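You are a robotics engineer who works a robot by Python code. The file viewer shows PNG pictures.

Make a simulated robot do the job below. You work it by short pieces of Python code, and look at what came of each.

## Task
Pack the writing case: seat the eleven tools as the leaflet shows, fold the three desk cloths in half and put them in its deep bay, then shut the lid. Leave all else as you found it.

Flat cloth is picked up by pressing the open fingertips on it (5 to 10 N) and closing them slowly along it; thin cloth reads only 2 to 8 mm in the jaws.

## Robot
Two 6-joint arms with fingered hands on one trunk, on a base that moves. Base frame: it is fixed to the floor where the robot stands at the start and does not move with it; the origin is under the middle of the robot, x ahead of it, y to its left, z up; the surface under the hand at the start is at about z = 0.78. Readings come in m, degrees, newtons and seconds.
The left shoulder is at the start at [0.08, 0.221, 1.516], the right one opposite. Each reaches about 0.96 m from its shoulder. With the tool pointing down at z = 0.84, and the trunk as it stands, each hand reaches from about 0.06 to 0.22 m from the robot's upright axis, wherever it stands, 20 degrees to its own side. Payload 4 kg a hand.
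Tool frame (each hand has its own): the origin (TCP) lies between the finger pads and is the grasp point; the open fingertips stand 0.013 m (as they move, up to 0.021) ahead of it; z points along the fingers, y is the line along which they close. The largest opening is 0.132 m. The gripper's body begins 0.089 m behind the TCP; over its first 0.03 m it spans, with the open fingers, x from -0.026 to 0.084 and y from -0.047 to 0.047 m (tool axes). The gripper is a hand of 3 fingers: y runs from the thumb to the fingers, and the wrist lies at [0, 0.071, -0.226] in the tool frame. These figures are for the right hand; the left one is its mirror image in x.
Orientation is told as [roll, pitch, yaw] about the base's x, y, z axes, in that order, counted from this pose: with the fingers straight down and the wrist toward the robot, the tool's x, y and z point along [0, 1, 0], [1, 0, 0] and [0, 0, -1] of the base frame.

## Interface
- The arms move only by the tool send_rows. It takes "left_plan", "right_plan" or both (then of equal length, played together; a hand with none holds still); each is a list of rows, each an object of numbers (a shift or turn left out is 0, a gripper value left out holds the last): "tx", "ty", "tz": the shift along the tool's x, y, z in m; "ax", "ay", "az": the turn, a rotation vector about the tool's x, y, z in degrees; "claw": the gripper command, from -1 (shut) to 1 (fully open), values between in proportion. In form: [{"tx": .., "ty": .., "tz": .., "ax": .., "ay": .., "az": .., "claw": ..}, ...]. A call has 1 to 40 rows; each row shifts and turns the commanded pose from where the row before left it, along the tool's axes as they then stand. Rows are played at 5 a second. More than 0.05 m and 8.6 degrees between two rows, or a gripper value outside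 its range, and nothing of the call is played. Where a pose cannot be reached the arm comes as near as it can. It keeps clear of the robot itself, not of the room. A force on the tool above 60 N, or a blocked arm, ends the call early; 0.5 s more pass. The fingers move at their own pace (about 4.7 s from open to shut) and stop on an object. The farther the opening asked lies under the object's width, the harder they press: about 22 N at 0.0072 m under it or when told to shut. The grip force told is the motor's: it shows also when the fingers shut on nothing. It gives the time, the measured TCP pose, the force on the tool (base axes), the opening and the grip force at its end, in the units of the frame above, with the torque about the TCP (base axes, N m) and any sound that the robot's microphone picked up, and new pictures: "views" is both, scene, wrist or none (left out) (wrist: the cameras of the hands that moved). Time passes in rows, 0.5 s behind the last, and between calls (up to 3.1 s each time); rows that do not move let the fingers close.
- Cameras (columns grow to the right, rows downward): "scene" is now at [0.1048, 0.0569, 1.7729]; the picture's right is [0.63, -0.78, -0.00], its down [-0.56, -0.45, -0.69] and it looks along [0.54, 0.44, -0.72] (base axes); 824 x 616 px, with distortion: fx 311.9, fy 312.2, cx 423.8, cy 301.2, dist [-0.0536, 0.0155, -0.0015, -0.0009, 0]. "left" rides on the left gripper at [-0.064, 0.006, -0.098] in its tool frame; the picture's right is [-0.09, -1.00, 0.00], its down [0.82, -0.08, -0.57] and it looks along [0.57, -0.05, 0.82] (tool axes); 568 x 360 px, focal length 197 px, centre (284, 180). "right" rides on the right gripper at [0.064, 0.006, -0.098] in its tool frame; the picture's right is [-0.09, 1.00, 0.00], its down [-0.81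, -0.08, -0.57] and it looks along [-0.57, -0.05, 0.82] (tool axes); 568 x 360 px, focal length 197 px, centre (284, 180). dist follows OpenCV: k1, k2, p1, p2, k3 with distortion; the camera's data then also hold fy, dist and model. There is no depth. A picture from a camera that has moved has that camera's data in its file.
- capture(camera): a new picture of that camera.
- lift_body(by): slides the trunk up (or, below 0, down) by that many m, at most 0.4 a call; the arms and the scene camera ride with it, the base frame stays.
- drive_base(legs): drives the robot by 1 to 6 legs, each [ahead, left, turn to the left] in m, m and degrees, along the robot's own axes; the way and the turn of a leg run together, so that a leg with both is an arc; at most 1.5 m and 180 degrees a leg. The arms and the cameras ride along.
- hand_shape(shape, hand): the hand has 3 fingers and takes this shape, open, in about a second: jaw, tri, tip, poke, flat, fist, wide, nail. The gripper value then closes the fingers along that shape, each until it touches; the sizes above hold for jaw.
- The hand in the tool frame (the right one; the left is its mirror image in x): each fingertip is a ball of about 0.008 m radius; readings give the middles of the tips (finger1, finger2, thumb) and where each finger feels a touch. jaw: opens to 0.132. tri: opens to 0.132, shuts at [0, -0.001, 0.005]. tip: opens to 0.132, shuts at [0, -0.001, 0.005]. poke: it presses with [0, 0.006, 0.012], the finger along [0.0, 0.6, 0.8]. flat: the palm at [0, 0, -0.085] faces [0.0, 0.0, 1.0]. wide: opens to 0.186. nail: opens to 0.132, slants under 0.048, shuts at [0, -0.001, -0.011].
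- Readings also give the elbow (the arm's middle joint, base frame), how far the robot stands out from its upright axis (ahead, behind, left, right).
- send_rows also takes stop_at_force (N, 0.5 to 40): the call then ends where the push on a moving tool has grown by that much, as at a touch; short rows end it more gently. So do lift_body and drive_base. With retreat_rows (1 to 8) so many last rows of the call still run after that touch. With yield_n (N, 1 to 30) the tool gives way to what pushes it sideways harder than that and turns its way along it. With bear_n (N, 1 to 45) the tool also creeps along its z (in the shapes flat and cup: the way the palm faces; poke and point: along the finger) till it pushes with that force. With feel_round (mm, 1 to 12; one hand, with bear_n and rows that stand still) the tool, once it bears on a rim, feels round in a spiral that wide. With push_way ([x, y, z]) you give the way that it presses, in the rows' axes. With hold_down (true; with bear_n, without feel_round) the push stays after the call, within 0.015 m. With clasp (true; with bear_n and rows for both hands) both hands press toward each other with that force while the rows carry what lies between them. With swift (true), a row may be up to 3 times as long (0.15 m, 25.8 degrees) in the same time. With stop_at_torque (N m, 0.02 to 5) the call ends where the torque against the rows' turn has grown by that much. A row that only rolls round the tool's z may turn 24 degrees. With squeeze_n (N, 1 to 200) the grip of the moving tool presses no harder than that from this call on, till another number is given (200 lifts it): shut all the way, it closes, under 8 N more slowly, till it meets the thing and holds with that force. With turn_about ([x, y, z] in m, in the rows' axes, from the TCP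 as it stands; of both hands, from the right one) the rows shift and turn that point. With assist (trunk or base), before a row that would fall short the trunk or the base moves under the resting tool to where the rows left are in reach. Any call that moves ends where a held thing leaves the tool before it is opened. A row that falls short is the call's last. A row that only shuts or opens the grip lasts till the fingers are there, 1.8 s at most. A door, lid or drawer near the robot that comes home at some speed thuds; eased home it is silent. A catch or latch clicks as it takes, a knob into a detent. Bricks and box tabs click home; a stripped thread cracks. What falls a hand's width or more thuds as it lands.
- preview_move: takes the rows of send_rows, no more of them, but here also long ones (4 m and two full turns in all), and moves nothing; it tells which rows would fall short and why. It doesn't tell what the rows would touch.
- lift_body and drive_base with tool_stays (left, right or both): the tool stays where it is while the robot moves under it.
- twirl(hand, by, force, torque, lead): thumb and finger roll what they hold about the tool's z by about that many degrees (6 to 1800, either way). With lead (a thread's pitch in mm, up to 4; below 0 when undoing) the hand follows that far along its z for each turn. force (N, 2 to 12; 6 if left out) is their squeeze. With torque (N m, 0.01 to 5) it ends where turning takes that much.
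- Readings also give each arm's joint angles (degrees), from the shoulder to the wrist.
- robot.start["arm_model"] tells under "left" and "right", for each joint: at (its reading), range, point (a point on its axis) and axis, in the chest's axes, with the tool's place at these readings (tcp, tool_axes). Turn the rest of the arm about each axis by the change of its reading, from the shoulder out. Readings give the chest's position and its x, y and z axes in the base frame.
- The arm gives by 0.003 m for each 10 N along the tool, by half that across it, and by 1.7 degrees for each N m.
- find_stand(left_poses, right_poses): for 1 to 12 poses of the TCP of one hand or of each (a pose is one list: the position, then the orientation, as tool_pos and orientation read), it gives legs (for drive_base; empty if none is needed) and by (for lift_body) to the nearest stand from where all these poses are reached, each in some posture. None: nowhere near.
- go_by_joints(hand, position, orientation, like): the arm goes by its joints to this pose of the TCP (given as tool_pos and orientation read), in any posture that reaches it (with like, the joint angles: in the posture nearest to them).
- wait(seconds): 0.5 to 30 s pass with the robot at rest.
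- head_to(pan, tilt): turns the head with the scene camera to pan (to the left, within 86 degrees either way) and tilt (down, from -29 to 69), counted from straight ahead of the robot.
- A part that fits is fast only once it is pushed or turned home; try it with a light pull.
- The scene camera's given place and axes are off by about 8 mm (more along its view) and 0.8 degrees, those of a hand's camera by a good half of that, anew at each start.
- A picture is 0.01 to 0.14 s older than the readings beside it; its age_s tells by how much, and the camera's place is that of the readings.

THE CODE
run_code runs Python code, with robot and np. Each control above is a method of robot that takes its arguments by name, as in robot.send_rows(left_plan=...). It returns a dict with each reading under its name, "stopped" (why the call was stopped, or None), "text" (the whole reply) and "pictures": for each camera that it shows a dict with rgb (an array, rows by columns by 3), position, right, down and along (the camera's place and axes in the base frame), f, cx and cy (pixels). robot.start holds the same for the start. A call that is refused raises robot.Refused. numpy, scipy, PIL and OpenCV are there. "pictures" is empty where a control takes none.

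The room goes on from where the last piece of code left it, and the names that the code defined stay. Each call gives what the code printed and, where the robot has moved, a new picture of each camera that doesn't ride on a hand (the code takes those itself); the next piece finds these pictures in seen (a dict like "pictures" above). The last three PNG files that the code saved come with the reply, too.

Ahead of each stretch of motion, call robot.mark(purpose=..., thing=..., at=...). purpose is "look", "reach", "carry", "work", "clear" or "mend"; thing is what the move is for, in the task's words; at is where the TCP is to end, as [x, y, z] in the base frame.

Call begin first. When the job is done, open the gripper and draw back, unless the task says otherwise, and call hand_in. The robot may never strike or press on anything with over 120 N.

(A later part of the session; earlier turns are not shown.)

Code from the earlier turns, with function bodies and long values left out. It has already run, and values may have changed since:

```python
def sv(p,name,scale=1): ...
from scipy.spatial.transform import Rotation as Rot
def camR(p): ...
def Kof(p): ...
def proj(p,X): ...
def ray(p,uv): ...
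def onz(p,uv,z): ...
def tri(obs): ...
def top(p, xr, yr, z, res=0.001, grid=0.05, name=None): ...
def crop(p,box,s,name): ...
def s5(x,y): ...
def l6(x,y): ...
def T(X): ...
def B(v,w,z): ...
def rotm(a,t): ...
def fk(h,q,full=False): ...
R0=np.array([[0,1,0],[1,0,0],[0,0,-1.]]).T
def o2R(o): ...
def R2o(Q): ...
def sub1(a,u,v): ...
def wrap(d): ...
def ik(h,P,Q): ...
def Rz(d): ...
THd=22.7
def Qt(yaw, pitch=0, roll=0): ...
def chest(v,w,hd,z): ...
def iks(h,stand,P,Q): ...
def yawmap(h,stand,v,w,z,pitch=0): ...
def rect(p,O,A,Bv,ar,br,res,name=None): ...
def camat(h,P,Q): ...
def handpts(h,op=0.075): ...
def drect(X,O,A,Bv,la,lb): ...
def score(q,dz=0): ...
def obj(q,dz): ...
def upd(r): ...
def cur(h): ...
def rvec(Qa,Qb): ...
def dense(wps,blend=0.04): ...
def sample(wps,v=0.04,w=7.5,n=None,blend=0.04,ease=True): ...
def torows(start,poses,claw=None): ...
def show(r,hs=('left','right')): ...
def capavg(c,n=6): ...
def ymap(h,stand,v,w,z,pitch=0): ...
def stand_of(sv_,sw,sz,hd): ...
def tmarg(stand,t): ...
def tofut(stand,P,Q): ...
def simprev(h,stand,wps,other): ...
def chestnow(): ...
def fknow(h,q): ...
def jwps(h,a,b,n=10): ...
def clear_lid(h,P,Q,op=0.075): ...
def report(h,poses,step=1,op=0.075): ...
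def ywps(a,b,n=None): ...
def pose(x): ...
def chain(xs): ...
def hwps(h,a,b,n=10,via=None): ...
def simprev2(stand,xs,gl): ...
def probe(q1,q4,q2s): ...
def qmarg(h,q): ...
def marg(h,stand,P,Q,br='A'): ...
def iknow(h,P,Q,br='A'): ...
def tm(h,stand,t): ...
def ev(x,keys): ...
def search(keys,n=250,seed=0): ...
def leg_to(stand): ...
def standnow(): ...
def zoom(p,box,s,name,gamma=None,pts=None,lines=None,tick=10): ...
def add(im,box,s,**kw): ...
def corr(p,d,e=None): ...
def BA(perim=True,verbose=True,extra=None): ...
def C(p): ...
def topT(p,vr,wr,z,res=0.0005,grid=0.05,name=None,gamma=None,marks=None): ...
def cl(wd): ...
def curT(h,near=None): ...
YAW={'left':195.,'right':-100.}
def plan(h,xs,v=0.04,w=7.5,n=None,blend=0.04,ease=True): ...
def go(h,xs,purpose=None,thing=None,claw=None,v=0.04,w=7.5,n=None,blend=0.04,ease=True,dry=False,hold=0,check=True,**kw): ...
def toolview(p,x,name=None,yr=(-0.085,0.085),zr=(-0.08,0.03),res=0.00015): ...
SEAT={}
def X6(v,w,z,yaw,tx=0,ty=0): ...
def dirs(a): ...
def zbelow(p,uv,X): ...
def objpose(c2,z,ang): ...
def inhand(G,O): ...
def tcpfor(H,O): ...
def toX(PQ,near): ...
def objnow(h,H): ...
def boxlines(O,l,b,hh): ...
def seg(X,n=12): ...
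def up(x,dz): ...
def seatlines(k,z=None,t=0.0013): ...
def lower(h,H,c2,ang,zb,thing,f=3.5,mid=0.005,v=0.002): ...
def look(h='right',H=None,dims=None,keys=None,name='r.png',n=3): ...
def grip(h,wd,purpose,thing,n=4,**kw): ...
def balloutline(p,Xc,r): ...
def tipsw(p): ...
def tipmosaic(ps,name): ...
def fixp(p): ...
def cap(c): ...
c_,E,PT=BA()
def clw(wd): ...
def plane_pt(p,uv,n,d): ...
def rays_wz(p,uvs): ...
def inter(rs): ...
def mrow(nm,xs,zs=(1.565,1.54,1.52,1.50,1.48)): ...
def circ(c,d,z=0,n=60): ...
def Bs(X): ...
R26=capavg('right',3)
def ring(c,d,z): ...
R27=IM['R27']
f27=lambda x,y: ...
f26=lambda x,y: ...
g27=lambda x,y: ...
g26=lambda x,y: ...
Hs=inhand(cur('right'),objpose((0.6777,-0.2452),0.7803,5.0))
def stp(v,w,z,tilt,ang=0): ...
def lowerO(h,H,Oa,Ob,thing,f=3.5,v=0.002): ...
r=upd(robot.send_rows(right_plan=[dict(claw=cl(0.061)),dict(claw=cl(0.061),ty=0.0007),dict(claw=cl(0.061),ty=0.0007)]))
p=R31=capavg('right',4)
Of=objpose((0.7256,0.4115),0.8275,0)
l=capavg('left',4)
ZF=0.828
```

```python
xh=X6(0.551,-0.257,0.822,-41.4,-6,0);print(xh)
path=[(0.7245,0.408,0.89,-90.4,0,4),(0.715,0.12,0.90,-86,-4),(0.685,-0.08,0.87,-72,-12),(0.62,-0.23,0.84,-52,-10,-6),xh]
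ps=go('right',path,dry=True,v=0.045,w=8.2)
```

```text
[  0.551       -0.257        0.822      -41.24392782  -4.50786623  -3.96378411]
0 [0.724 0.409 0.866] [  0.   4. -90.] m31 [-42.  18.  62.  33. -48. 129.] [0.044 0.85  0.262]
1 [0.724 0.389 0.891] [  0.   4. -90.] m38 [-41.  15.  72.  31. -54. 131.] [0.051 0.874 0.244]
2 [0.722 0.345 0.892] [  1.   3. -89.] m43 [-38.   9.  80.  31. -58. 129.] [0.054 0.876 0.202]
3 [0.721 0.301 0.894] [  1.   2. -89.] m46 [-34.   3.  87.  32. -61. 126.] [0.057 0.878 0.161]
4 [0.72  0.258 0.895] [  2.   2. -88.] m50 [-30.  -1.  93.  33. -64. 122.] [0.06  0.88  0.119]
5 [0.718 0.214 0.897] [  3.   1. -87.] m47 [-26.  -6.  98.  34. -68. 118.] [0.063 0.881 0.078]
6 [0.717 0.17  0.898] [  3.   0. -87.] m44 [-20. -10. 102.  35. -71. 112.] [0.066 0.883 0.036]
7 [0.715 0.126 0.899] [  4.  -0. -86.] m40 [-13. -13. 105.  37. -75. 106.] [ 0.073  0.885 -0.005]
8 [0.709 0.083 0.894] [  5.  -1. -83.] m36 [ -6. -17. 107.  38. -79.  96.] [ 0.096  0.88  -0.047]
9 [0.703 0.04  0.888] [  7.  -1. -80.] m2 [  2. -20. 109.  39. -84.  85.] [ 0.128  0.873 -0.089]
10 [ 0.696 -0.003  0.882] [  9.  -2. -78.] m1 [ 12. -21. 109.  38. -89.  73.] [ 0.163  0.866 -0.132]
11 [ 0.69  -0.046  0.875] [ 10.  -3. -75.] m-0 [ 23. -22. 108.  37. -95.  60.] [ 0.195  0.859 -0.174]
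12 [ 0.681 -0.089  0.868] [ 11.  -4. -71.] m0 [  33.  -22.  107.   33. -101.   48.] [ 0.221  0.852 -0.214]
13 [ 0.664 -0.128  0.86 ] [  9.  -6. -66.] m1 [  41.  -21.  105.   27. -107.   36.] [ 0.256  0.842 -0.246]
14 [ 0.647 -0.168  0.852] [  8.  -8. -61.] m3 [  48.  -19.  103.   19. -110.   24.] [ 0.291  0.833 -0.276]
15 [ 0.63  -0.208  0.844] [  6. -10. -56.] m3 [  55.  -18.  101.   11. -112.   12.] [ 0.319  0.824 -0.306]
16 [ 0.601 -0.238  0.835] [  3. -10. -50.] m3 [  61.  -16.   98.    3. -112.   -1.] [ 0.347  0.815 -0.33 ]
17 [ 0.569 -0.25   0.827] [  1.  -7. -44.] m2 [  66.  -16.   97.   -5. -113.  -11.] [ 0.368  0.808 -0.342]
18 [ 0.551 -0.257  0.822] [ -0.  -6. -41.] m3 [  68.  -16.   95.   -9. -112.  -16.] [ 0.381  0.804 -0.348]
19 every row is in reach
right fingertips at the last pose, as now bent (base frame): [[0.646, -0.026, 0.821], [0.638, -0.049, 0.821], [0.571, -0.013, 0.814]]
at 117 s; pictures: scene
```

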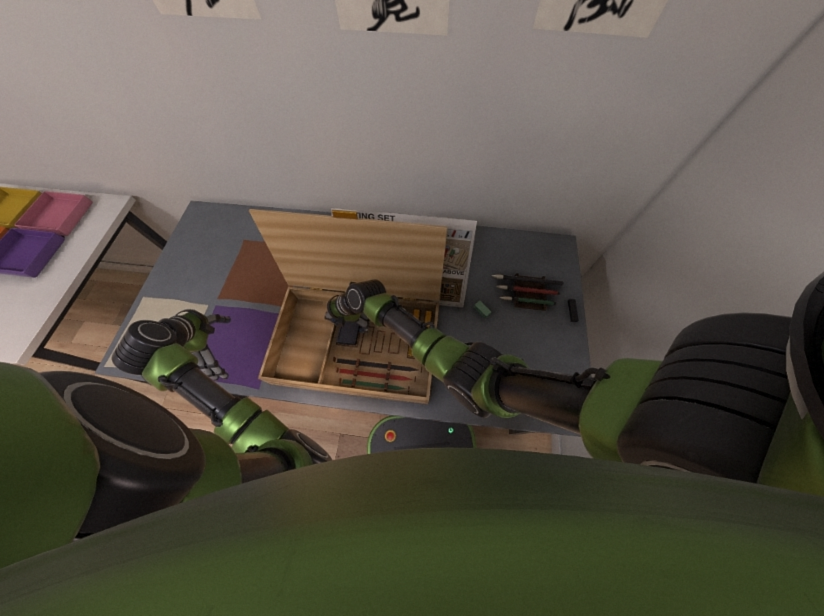

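```python
path=[(0.7245,0.409,0.893,-90.4,0,4),(0.72,0.12,0.90,-86,-4),(0.70,-0.08,0.87,-72,-11),(0.625,-0.235,0.84,-52,-10,-6),xh]
r=go('right',path,'reach','red ink stick',v=0.045,w=8.2,claw=lambda i,n: cl(0.061) if i<3 else cl(0.032))
p=R32=capavg('right',4)
Or=objpose((0.550,-0.258),0.780,48.6)
zoom(C(p),(170,60,400,260),5.5,'r.png',gamma=(200,0.8),lines=boxlines(Or,0.060,0.0157,0.0127))
s=capavg('scene',3)
zoom(C(s),(250,270,470,410),6,'s.png',gamma=(200,0.8))
```

```text
t=122.3 stopped=None
  right [ 0.5498 -0.2576  0.8216] ori(tab) [  0.   -6.1 -41.7] F [ 0.3 -1.   0. ] w 0.0319 g 0.1 q [68.7, -15.4, 0.0, 94.8, -9.1, -112.2, -16.3]
   > right joints allow a turn about the tool's z of: [190.0, -70.0]
at 122 s; pictures: scene, r.png, s.png
```

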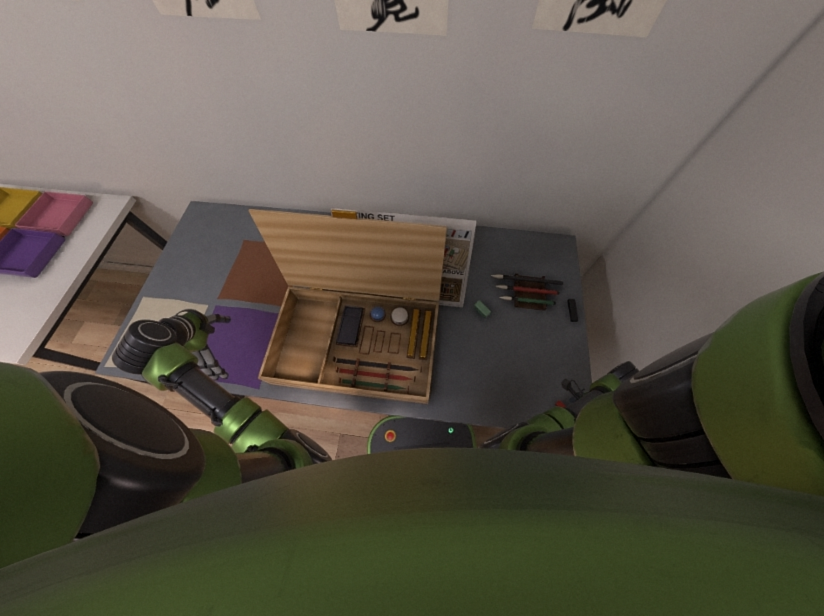

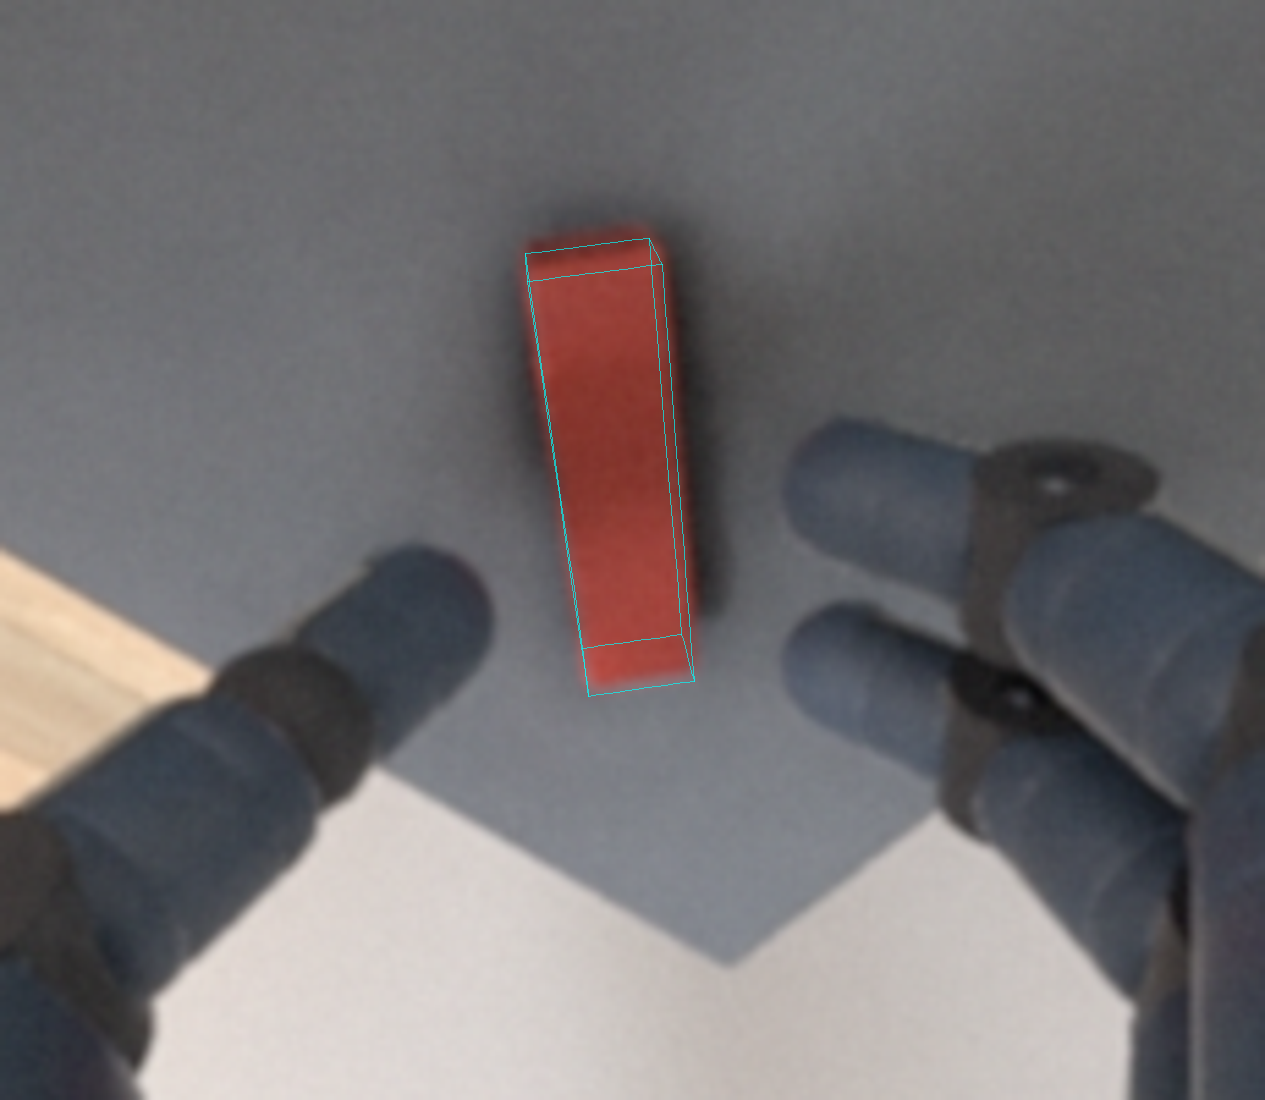

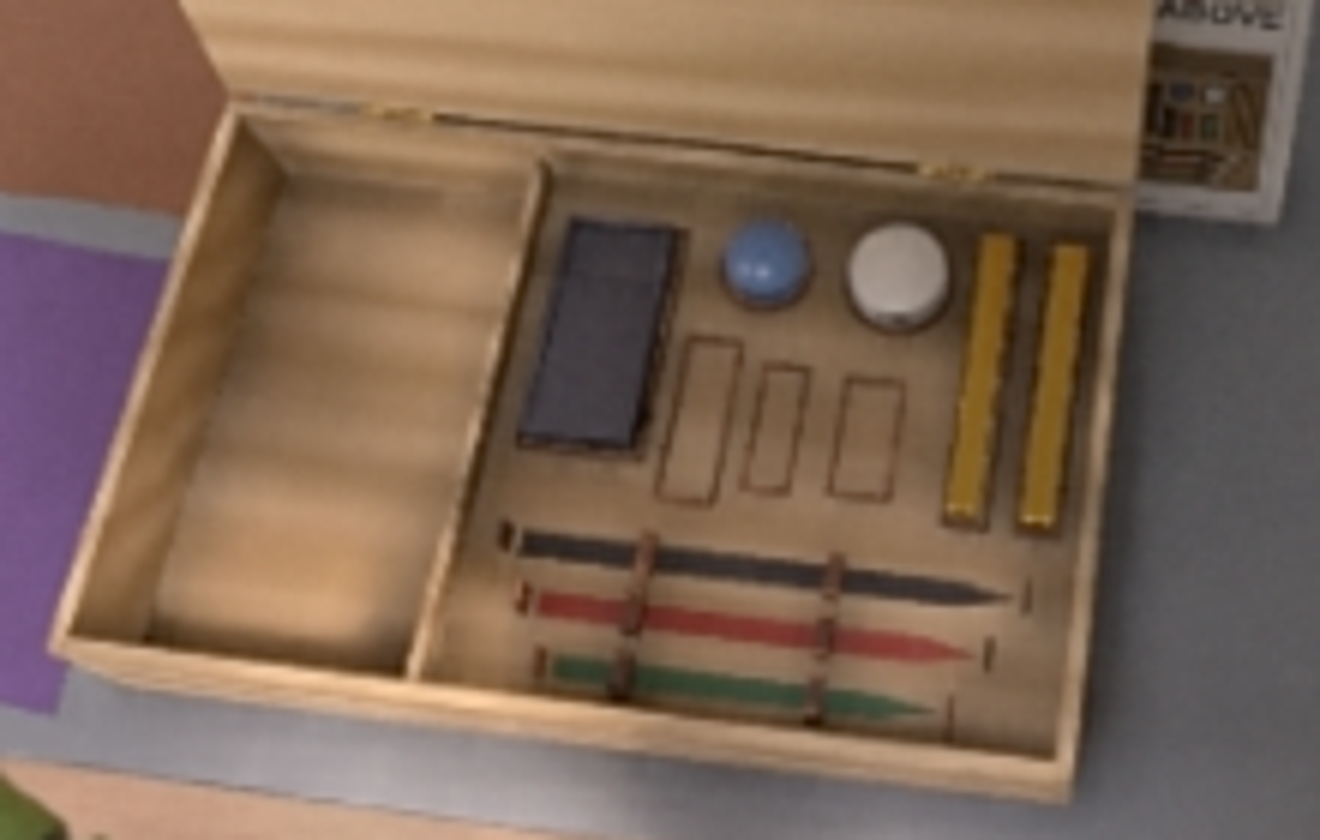

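```python
r=go('right',[X6(0.5512,-0.2566,0.7955,-41.4,-1.5,0)],'reach','red ink stick',claw=cl(0.028),v=0.009)
r=grip('right',0,'reach','red ink stick',n=4,squeeze_n=10)
p=R33=capavg('right',4)
Or=objpose((0.5512,-0.2566),0.780,48.6)
zoom(C(p),(170,60,400,260),5.5,'r.png',gamma=(200,0.8),lines=boxlines(Or,0.060,0.0157,0.0127))
```

```text
t=123.6 stopped=None
  right [ 0.5509 -0.2566  0.7957] ori(tab) [ -0.1  -1.6 -41.3] F [-0.6 -0.5  1. ] w 0.0281 g 0.1 q [67.2, -11.4, 0.0, 86.1, -9.6, -111.9, -14.8]
   > right_touch: [-, -, [-0.0005, -0.0255, 0.0149]]
   > right joints allow a turn about the tool's z of: [190.0, -90.0]
t=125.3 stopped=None
  right [ 0.5508 -0.2563  0.7956] ori(tab) [ -0.1  -1.6 -41.3] F [-0.5 -0.3  0.5] w 0.0122 g 9.3 q [67.2, -11.4, 0.0, 86.1, -9.5, -111.9, -14.8]
   > left_mean force: [-0.21, 1.0, 0.42]
   > right_mean force: [-0.41, -0.69, 0.85]
   > right_touch: [[0.0112, 0.0068, 0.0055], [-0.0123, 0.009, 0.0041], [-0.0003, -0.0077, 0.0045]]
   > right joints allow a turn about the tool's z of: [190.0, -90.0]
[[0.0123, 0.0126, 0.0051], [-0.0127, 0.0152, 0.005], [0.0001, -0.0136, 0.0035]]
at 125 s; pictures: scene, r.png
```

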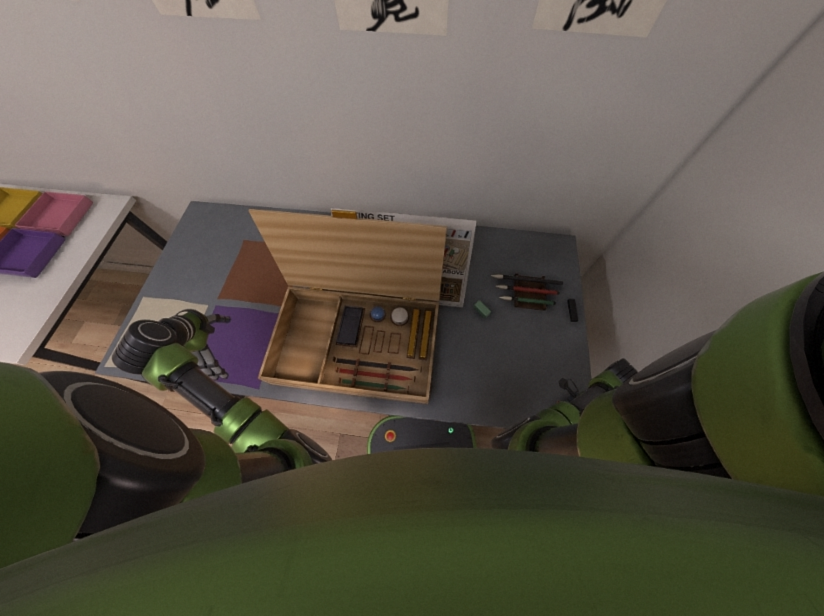

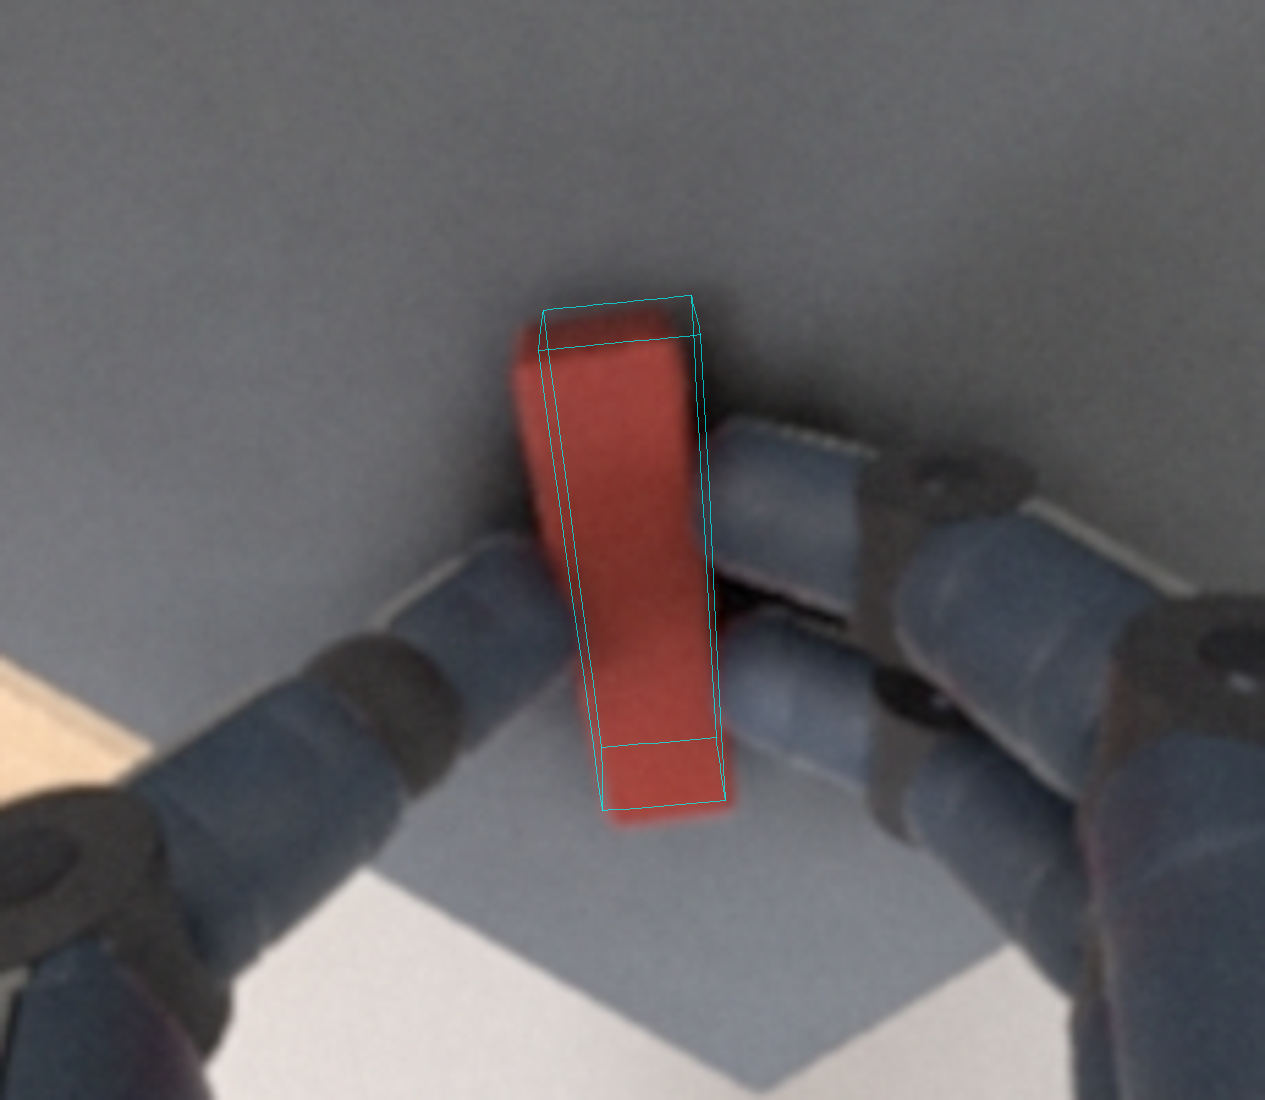

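```python
from scipy.optimize import least_squares
def fitbox(p,obs,O0,dims,free=(0,1,5),fdim=()):
    # obs: list of ((sx,sy,top),uv); sx,sy=+-1 along length/width
    def mk(x):
        d=np.zeros(6);d[list(free)]=x[:len(free)];dm=np.array(dims,float);dm[list(fdim)]+=x[len(free):]
        return (O0[0]+O0[1]@d[:3],O0[1]@Rot.from_rotvec(d[3:]).as_matrix()),dm
    def res(x):
        O,dm=mk(x);X=np.array([O[0]+O[1]@np.array([s[0]*dm[0]/2,s[1]*dm[1]/2,s[2]*dm[2]]) for s,u in obs])
        return (proj(p,X)-np.array([u for s,u in obs])).ravel()
    r=least_squares(res,np.zeros(len(free)+len(fdim)),x_scale=0.001);O,dm=mk(r.x)
    print('obj',T(O[0]),R2o(Rz(-THd)@O[1]@R0).round(2),dm.round(4),'res',r.fun.round(1));return O,dm
h_=lambda x,y:(170+x/5.5,60+y/5.5)
obs32=[((1,1,1),h_(526,272)),((1,-1,1),h_(666,255)),((-1,-1,1),h_(697,672)),((-1,1,1),h_(590,688)),((1,1,0),h_(526,240)),((1,-1,0),h_(652,224))]
obs33=[((1,1,1),h_(512,370)),((1,-1,1),h_(682,345)),((-1,-1,1),h_(738,808)),((-1,1,1),h_(613,829)),((1,1,0),h_(521,326)),((1,-1,0),h_(668,307))]
for p_,o_ in ((R32,obs32),(R33,obs33)):
    fitbox(C(p_),o_,Or,(0.060,0.016,0.0127));fitbox(C(p_),o_,Or,(0.060,0.016,0.0127),fdim=(0,1,2));fitbox(C(p_),o_,Or,(0.060,0.016,0.0127),free=(0,1,2,5))
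```

```text
obj [ 0.5512 -0.2572  0.78  ] [ 0.    0.   48.68] [0.06   0.016  0.0127] res [ 0.3 -0.4 -0.1 -0.6  0.1  0.2 -0.1  0.1 -0.2  0.5  0.   0.4]
obj [ 0.5518 -0.2565  0.78  ] [ 0.    0.   48.63] [0.0586 0.0158 0.0148] res [ 0.3  0.   0.1 -0.1  0.2  0.1 -0.2 -0.1 -0.2  0.1 -0.2  0. ]
obj [ 0.5511 -0.2573  0.7797] [ 0.    0.   48.68] [0.06   0.016  0.0127] res [ 0.3 -0.4 -0.1 -0.6  0.1  0.1 -0.1 -0.  -0.2  0.5 -0.   0.4]
obj [ 0.5499 -0.2572  0.78  ] [ 0.    0.   52.08] [0.06   0.016  0.0127] res [ 0.5  0.4 -0.7  0.2 -0.3 -0.7 -0.1 -1.6  0.2  0.8  0.4 -0.1]
obj [ 0.5497 -0.2575  0.78  ] [ 0.    0.   52.06] [0.0611 0.0162 0.013 ] res [ 0.2  0.2 -0.5 -0.  -0.   0.4 -0.1 -0.4 -0.1  0.4  0.6 -0.5]
obj [ 0.5505 -0.2566  0.782 ] [ 0.    0.   52.06] [0.06   0.016  0.0127] res [ 0.1  0.2 -0.5 -0.1  0.   0.4 -0.1 -0.5 -0.1  0.4  0.6 -0.5]
at 125 s; pictures: none, as the robot has not moved
```

```python
Hr=inhand(cur('right'),objpose((0.5502,-0.2569),0.781,52.07));print(Hr[0])
sr=SEAT['rd']
xs=toX(tcpfor(Hr,objpose((sr['v']+0.0007,sr['w']),ZF+0.014,0)),-90);print(xs)
path=[X6(0.553,-0.256,0.812,-42,-6,0),(0.625,-0.235,0.84,-52,-10,-6),(0.70,-0.08,0.87,-72,-11),(0.71,0.11,0.897,-88,-4),(0.692,0.28,0.897,-93,0),(xs[0],xs[1],0.88,xs[3],xs[4],xs[5]),xs]
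r=go('right',path,'carry','red ink stick',v=0.04)
p=R34=capavg('right',4)
O=objnow('right',Hr);print(T(O[0]))
zoom(C(p),(170,60,400,260),5.5,'r.png',gamma=(200,0.8),lines=boxlines(O,0.060,0.016,0.0127)+sum([seatlines(k) for k in ('bk','rd','gn')],[]))
zoom(C(p),(170,60,400,260),5.5,'r2.png',gamma=(200,0.8))
```

```text
[-0.0008299  -0.00052099  0.01459261]
[  0.68817223   0.31421154   0.8566     -93.37408985   0.19394373  -1.5913494 ]
t=129.7 stopped=None
  right [0.6875 0.3144 0.8576] ori(tab) [ -0.4  -1.7 -93.3] F [ 0.5 -0.6 -0.7] w 0.0119 g 10.4 q [-40.3, 3.7, 0.0, 81.3, 25.8, -54.9, 136.2]
   > right_touch: [[0.0108, 0.0066, 0.0055], [-0.0111, 0.0091, 0.0043], [0.0001, -0.0076, 0.0041]]
   > right joints allow a turn about the tool's z of: [20.0, -320.0]
[0.6866 0.3146 0.843 ]
at 130 s; pictures: scene, r.png, r2.png
```

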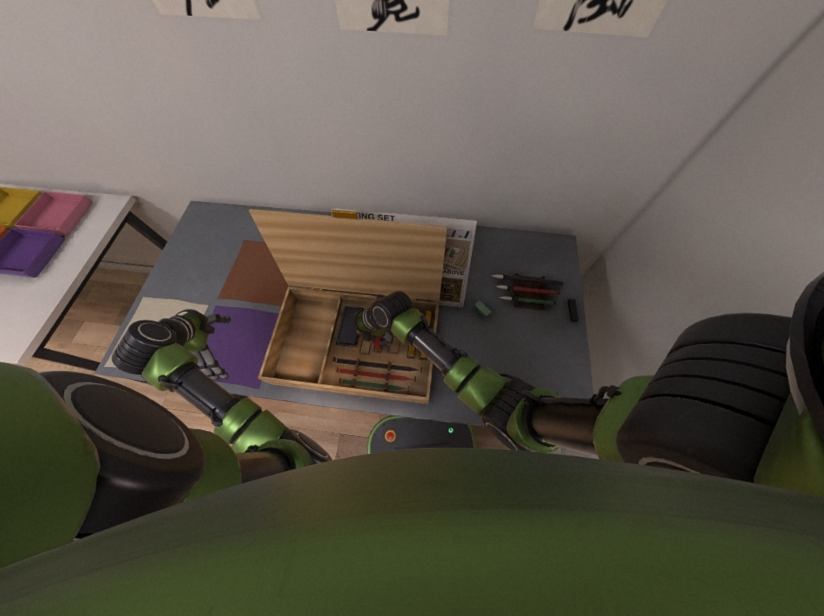

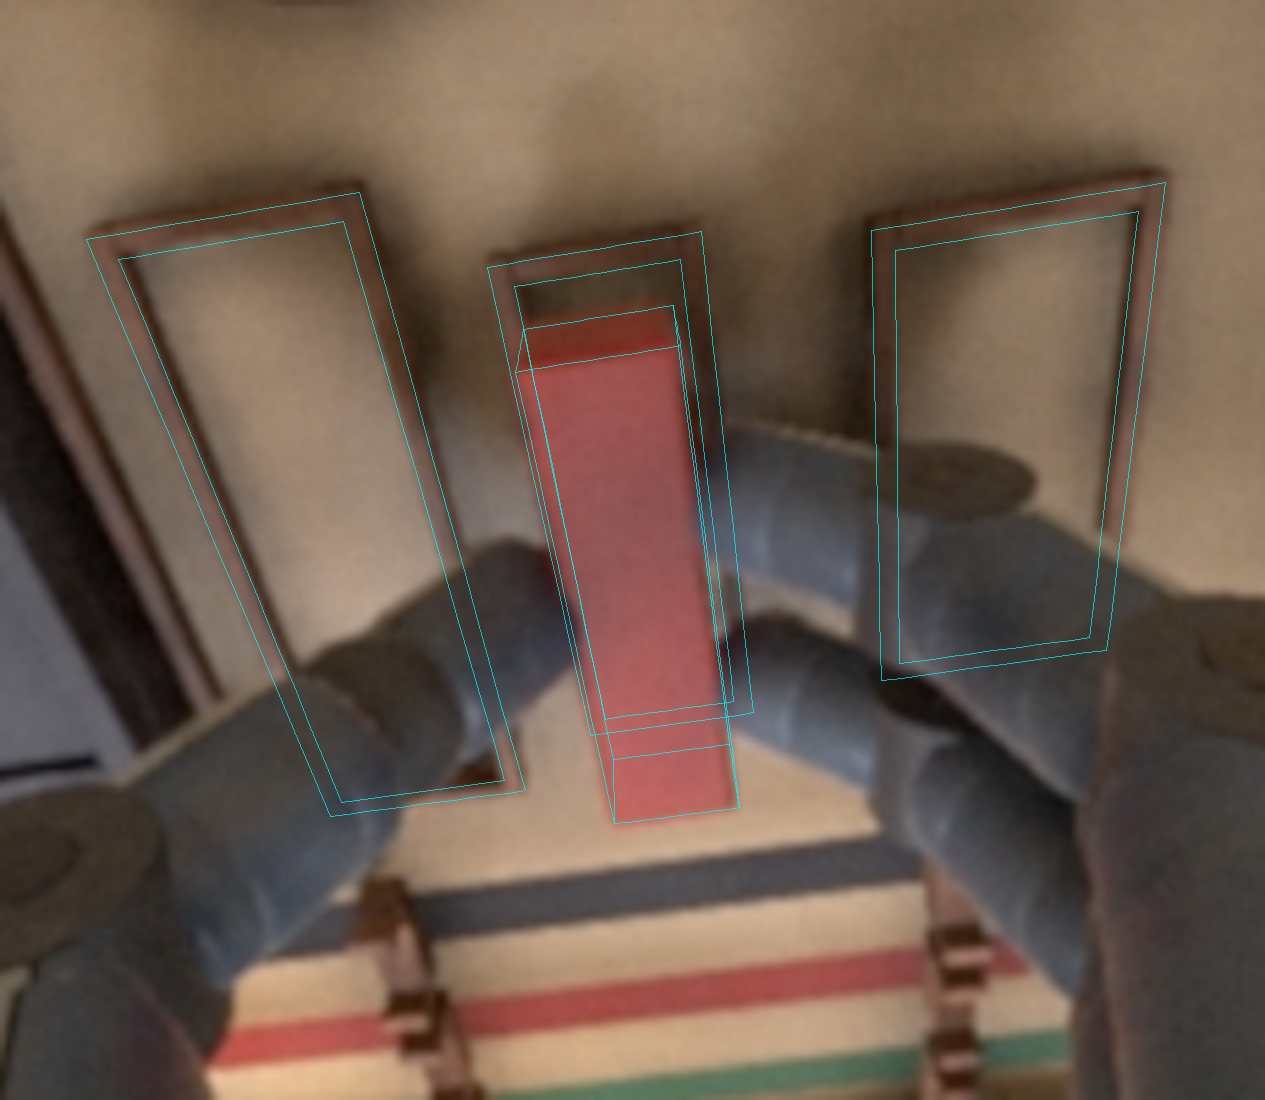

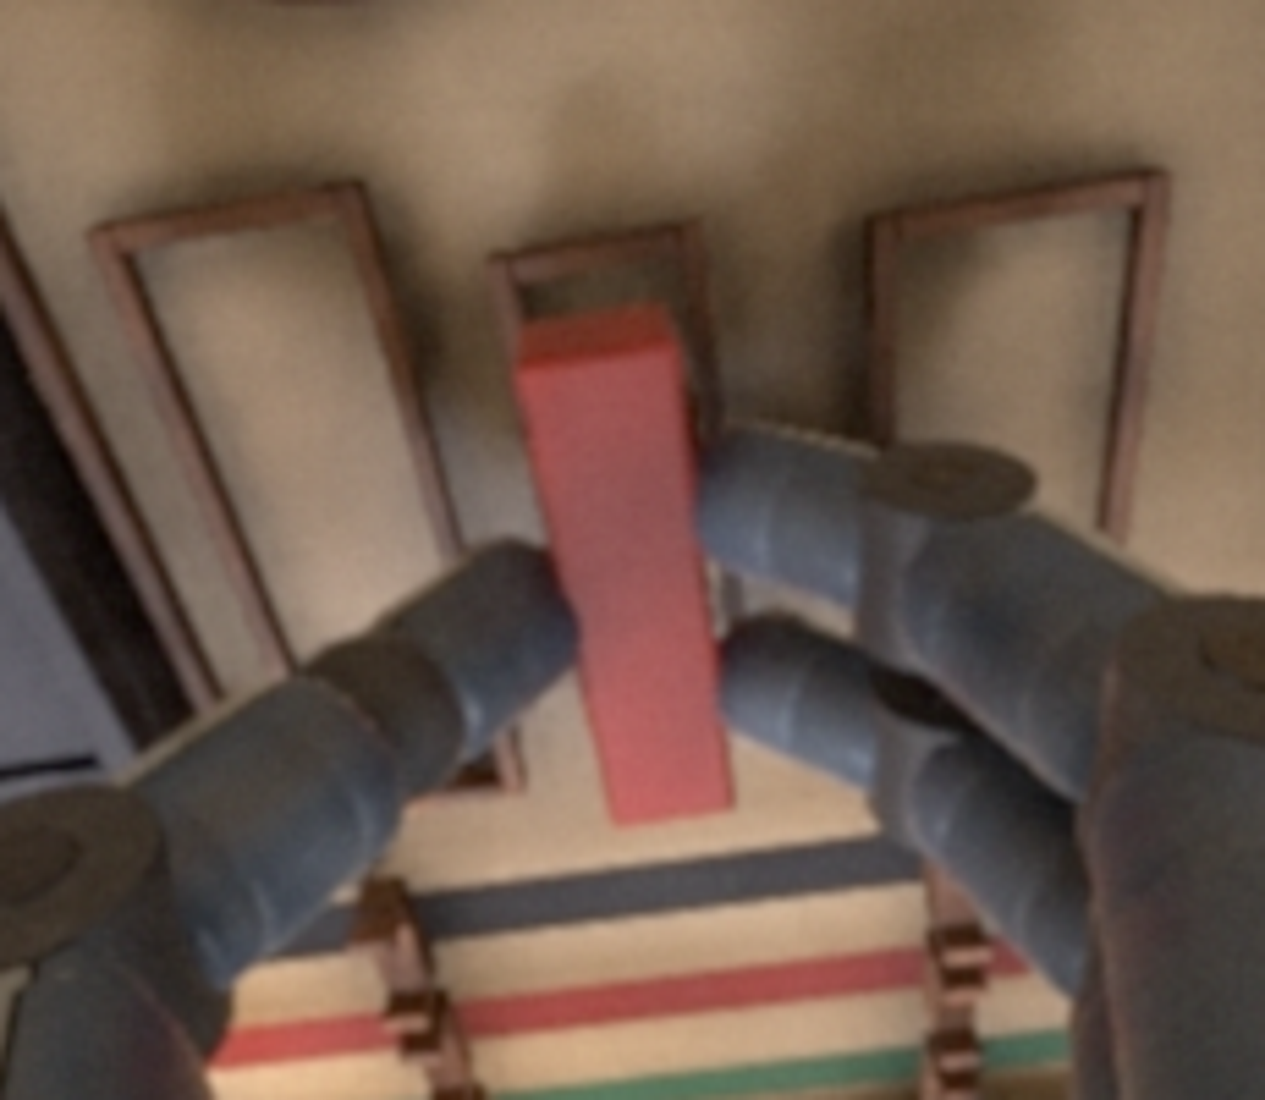

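```python
r=lower('right',Hr,(0.6872,0.3144),0,ZF,'red ink stick')
p=R35=capavg('right',4)
zoom(C(p),(170,60,400,260),5.5,'r2.png',gamma=(200,0.8))
```

```text
t=131.3 stopped=stopped in row 6 (right hand): the force on the tool changed by as much as was asked; the commanded pose now lies on the row's line, as far along as the tool got
  right [0.688  0.3143 0.8465] ori(tab) [  0.1  -1.6 -93.3] F [-0.3 -0.5  0. ] w 0.0113 g 9.6 q [-40.5, 3.8, 0.0, 79.3, 26.1, -52.9, 135.2]
   > right_touch: [[0.0114, 0.0065, 0.005], [-0.0117, 0.0093, 0.004], [0.0005, -0.0087, 0.0045]]
   > right joints allow a turn about the tool's z of: [20.0, -320.0]
   > stopped in row 6 (right hand): the force on the tool changed by as much as was asked; the commanded pose now lies on the row's line, as far along as the tool got
7 rows; object [0.6872 0.3145 0.8319] [-0.01 -0.2   0.08]
at 131 s; pictures: scene, r2.png
```

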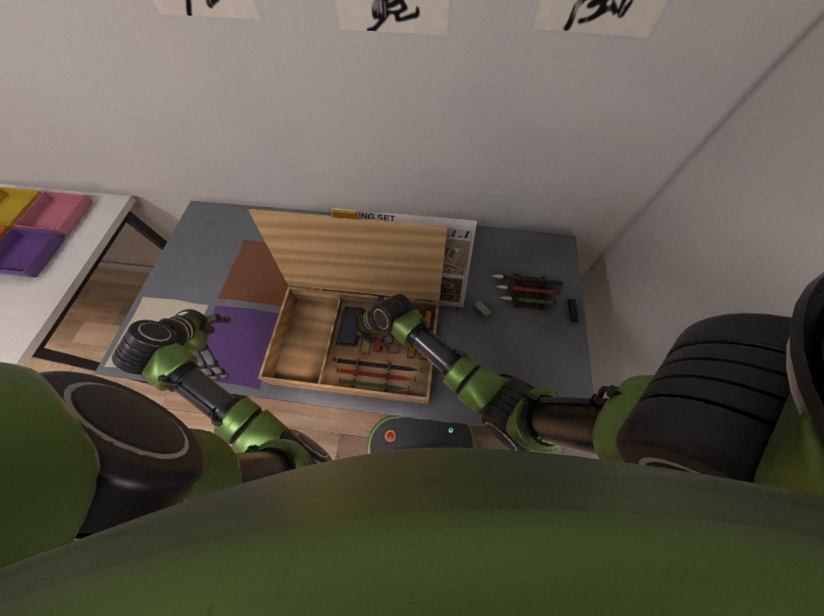

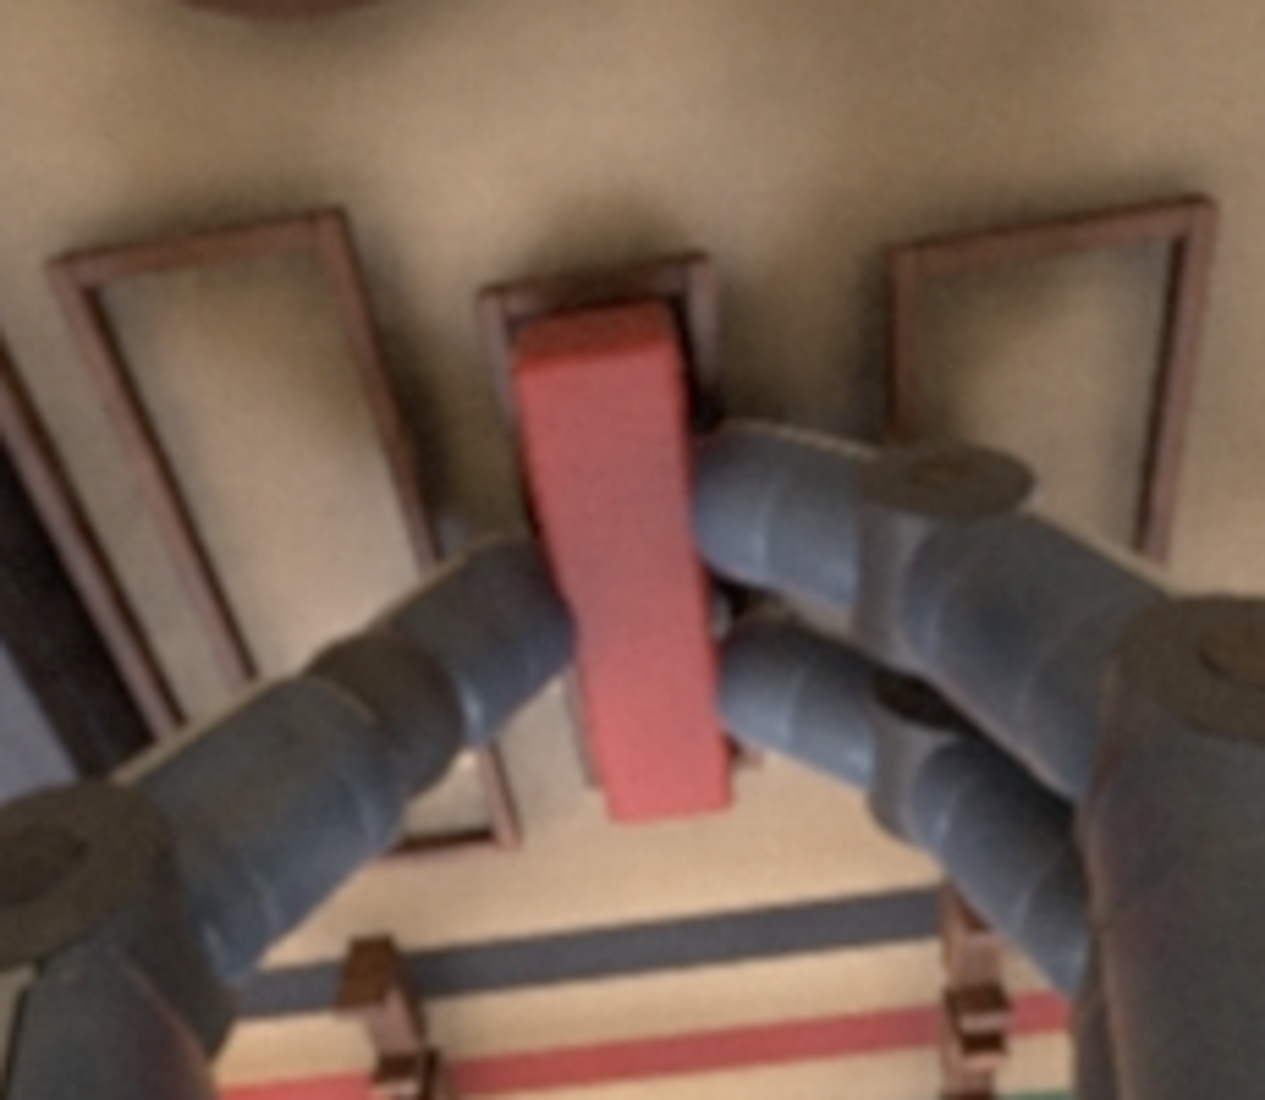

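```python
r=grip('right',0.022,'clear','red ink stick',n=2)
p=R36=capavg('right',4)
Of=objpose((0.6872,0.3144),ZF,0)
zoom(C(p),(170,60,400,260),5.5,'r2.png',gamma=(200,0.8),lines=boxlines(Of,0.060,0.016,0.0127)[:1])
l=capavg('left',4)
zoom(C(l),(230,200,370,290),9,'l.png',gamma=(230,0.9))
```

```text
t=132.5 stopped=None
  right [0.6882 0.3141 0.8463] ori(tab) [  0.1  -1.6 -93.3] F [-0.4 -0.5  0. ] w 0.0215 g 0.1 q [-40.4, 3.9, 0.0, 79.2, 26.2, -52.8, 135.0]
   > left_mean force: [-0.42, 0.42, 0.64]
   > right_mean force: [-0.21, -0.75, -0.02]
   > right joints allow a turn about the tool's z of: [20.0, -320.0]
[[0.0127, 0.0196, 0.0054], [-0.0121, 0.0193, 0.0052], [-0.0001, -0.0201, 0.0043]]
at 133 s; pictures: scene, r2.png, l.png
```

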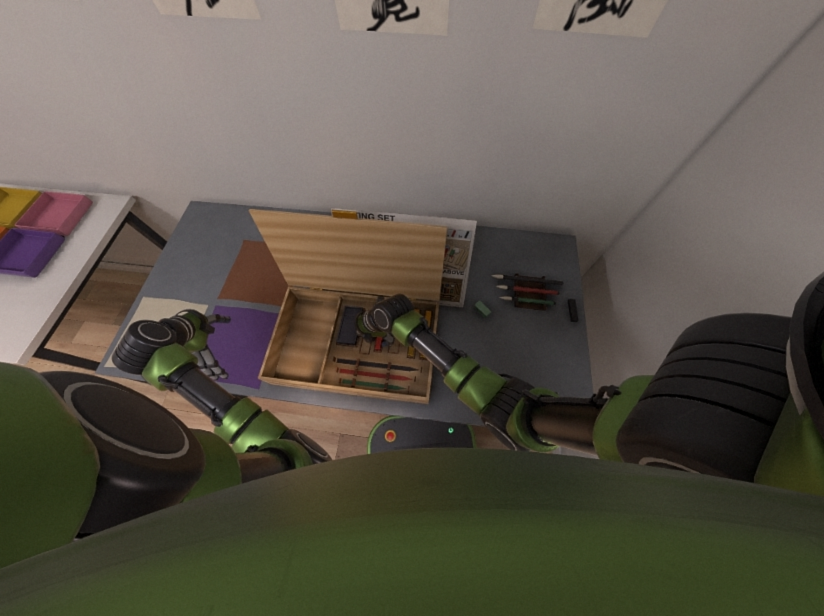

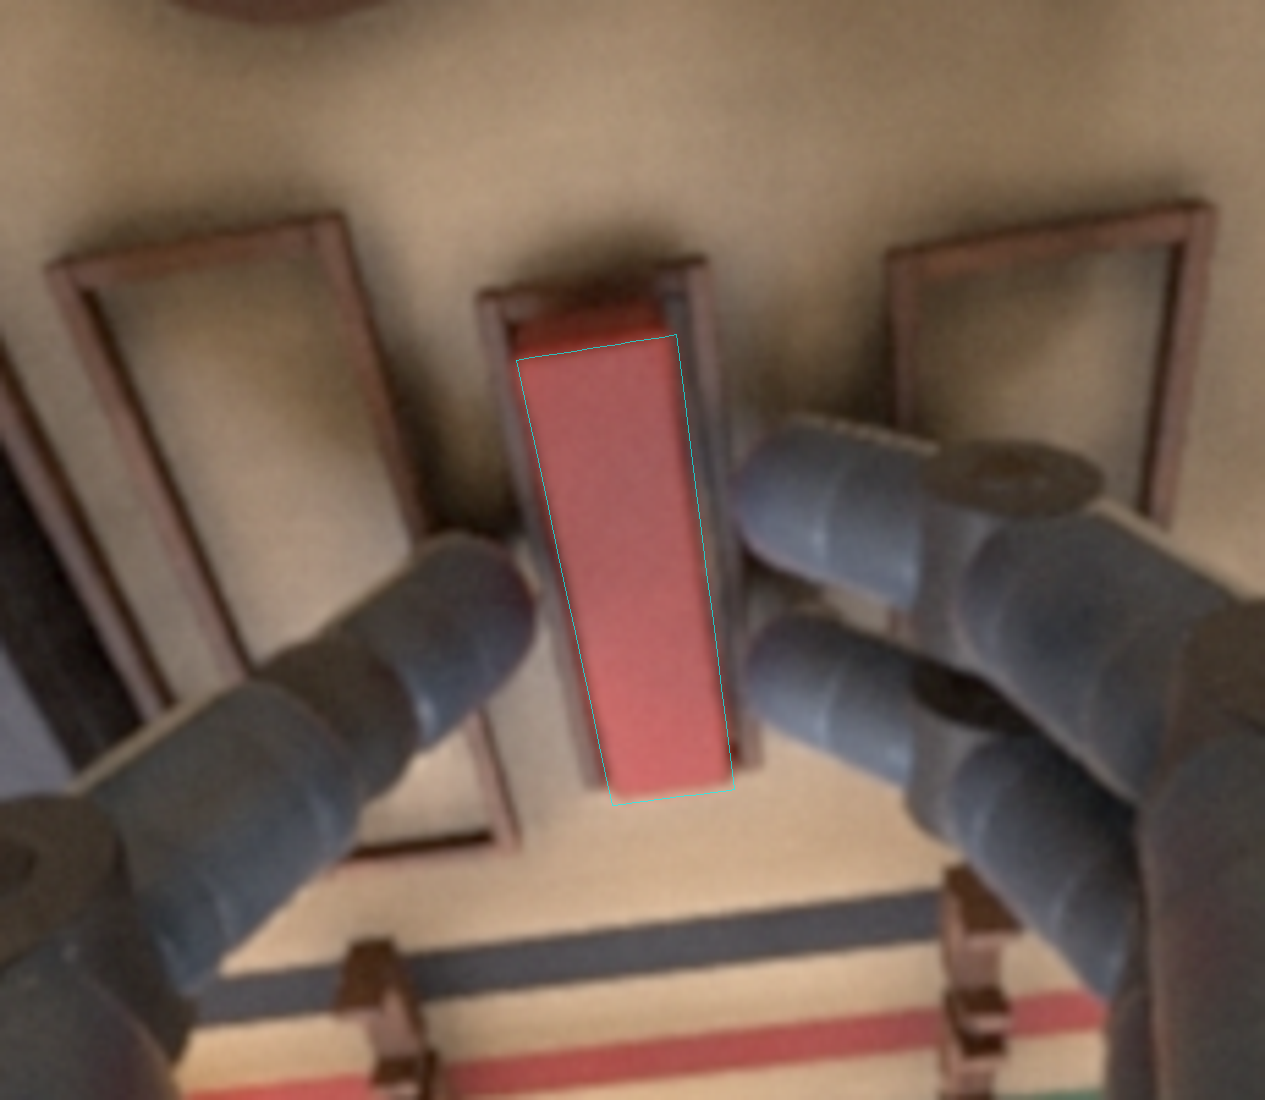

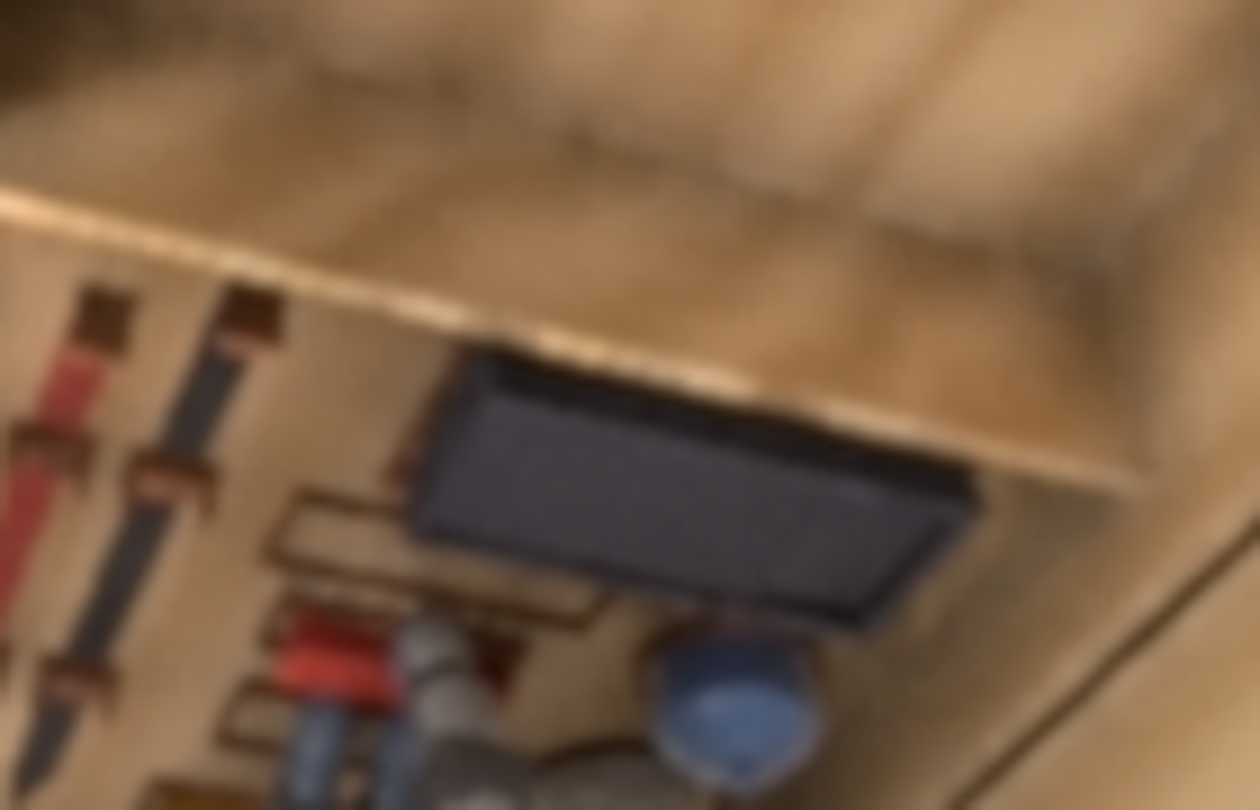

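```python
for k,v_ in PT.items(): print(k,np.round(T(v_),4) if np.ndim(v_)==1 else v_)
s=capavg('scene',4)
zoom(C(s),(400,200,600,340),6.5,'s.png',gamma=(200,0.8))
```

```text
b1FL [0.7919 0.0457 0.7924]
b1FR [ 0.791  -0.1051  0.7926]
b1NL [0.776  0.0453 0.7935]
b1NR [ 0.7757 -0.1048  0.7938]
b2FL [0.8141 0.1184 0.7938]
b2FR [0.8174 0.1028 0.7939]
b2NL [0.6671 0.0854 0.7941]
b2NR [0.6709 0.0698 0.7943]
bLFL [0.802  0.2228 0.8315]
bLFR [0.8028 0.2021 0.8306]
bLNL [0.6474 0.2236 0.8306]
bLNR [0.6474 0.2024 0.8311]
bRFL [0.8023 0.1873 0.8308]
bRFR [0.8053 0.1658 0.8292]
bRNL [0.6475 0.1869 0.831 ]
bRNR [0.6482 0.1651 0.8303]
bkFL [0.7287 0.368  0.831 ]
bkFR [0.7299 0.3398 0.8317]
bkNL [0.645  0.3672 0.8315]
bkNR [0.6446 0.3391 0.8298]
cFLt [0.8253 0.6357 0.8545]
cFRb [0.8234 0.1479 0.7776]
cFRt [0.8238 0.1495 0.8566]
cNLt [0.5276 0.6322 0.8617]
cNRt [0.5287 0.1472 0.8635]
gnFL [0.7163 0.2818 0.8316]
gnFR [0.7171 0.2526 0.8309]
gnNL [0.6562 0.2827 0.8317]
gnNR [0.6571 0.2532 0.8312]
gsFL [0.8563 0.0283 0.8035]
gsFR [0.8718 0.0115 0.806 ]
gsNL [ 0.8197 -0.0121  0.8026]
gsNR [ 0.8368 -0.0281  0.8025]
hingeR [0.8247 0.2417 0.8624]
isFL [ 0.7346 -0.212   0.7927]
isFR [ 0.7401 -0.2659  0.8022]
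isNR [ 0.6222 -0.2784  0.8009]
leafBR [0.8506 0.0641 0.7838]
leafTR [1.0081 0.0663 1.0406]
lidTL [0.8849 0.6366 1.151 ]
lidTR [0.8894 0.1509 1.1477]
purNR [0.5086 0.6626 0.779 ]
rG [ 0.8958 -0.0541  0.7983]
rK [ 0.9753 -0.0244  0.7997]
rR [ 0.9356 -0.0393  0.799 ]
rdFL [0.7194 0.3249 0.8316]
rdFR [0.7195 0.3038 0.8319]
rdNL [0.6535 0.3253 0.8319]
rdNR [0.6543 0.3033 0.8308]
stFL [0.787  0.4439 0.8317]
stFR [0.7871 0.3804 0.831 ]
stNL [0.6623 0.4432 0.8314]
stNR [0.6632 0.3797 0.8309]
tabFL [1.2055 1.2131 0.7685]
tabFR [ 1.2097 -0.3536  0.7751]
tabNR [ 0.4867 -0.3496  0.7797]
tipG [0.5557 0.2159 0.8323]
tipK [0.6144 0.1838 0.828 ]
tipR [0.5852 0.2002 0.8308]
white [0.5777 0.0506 0.801 ]
at 133 s; pictures: s.png
```

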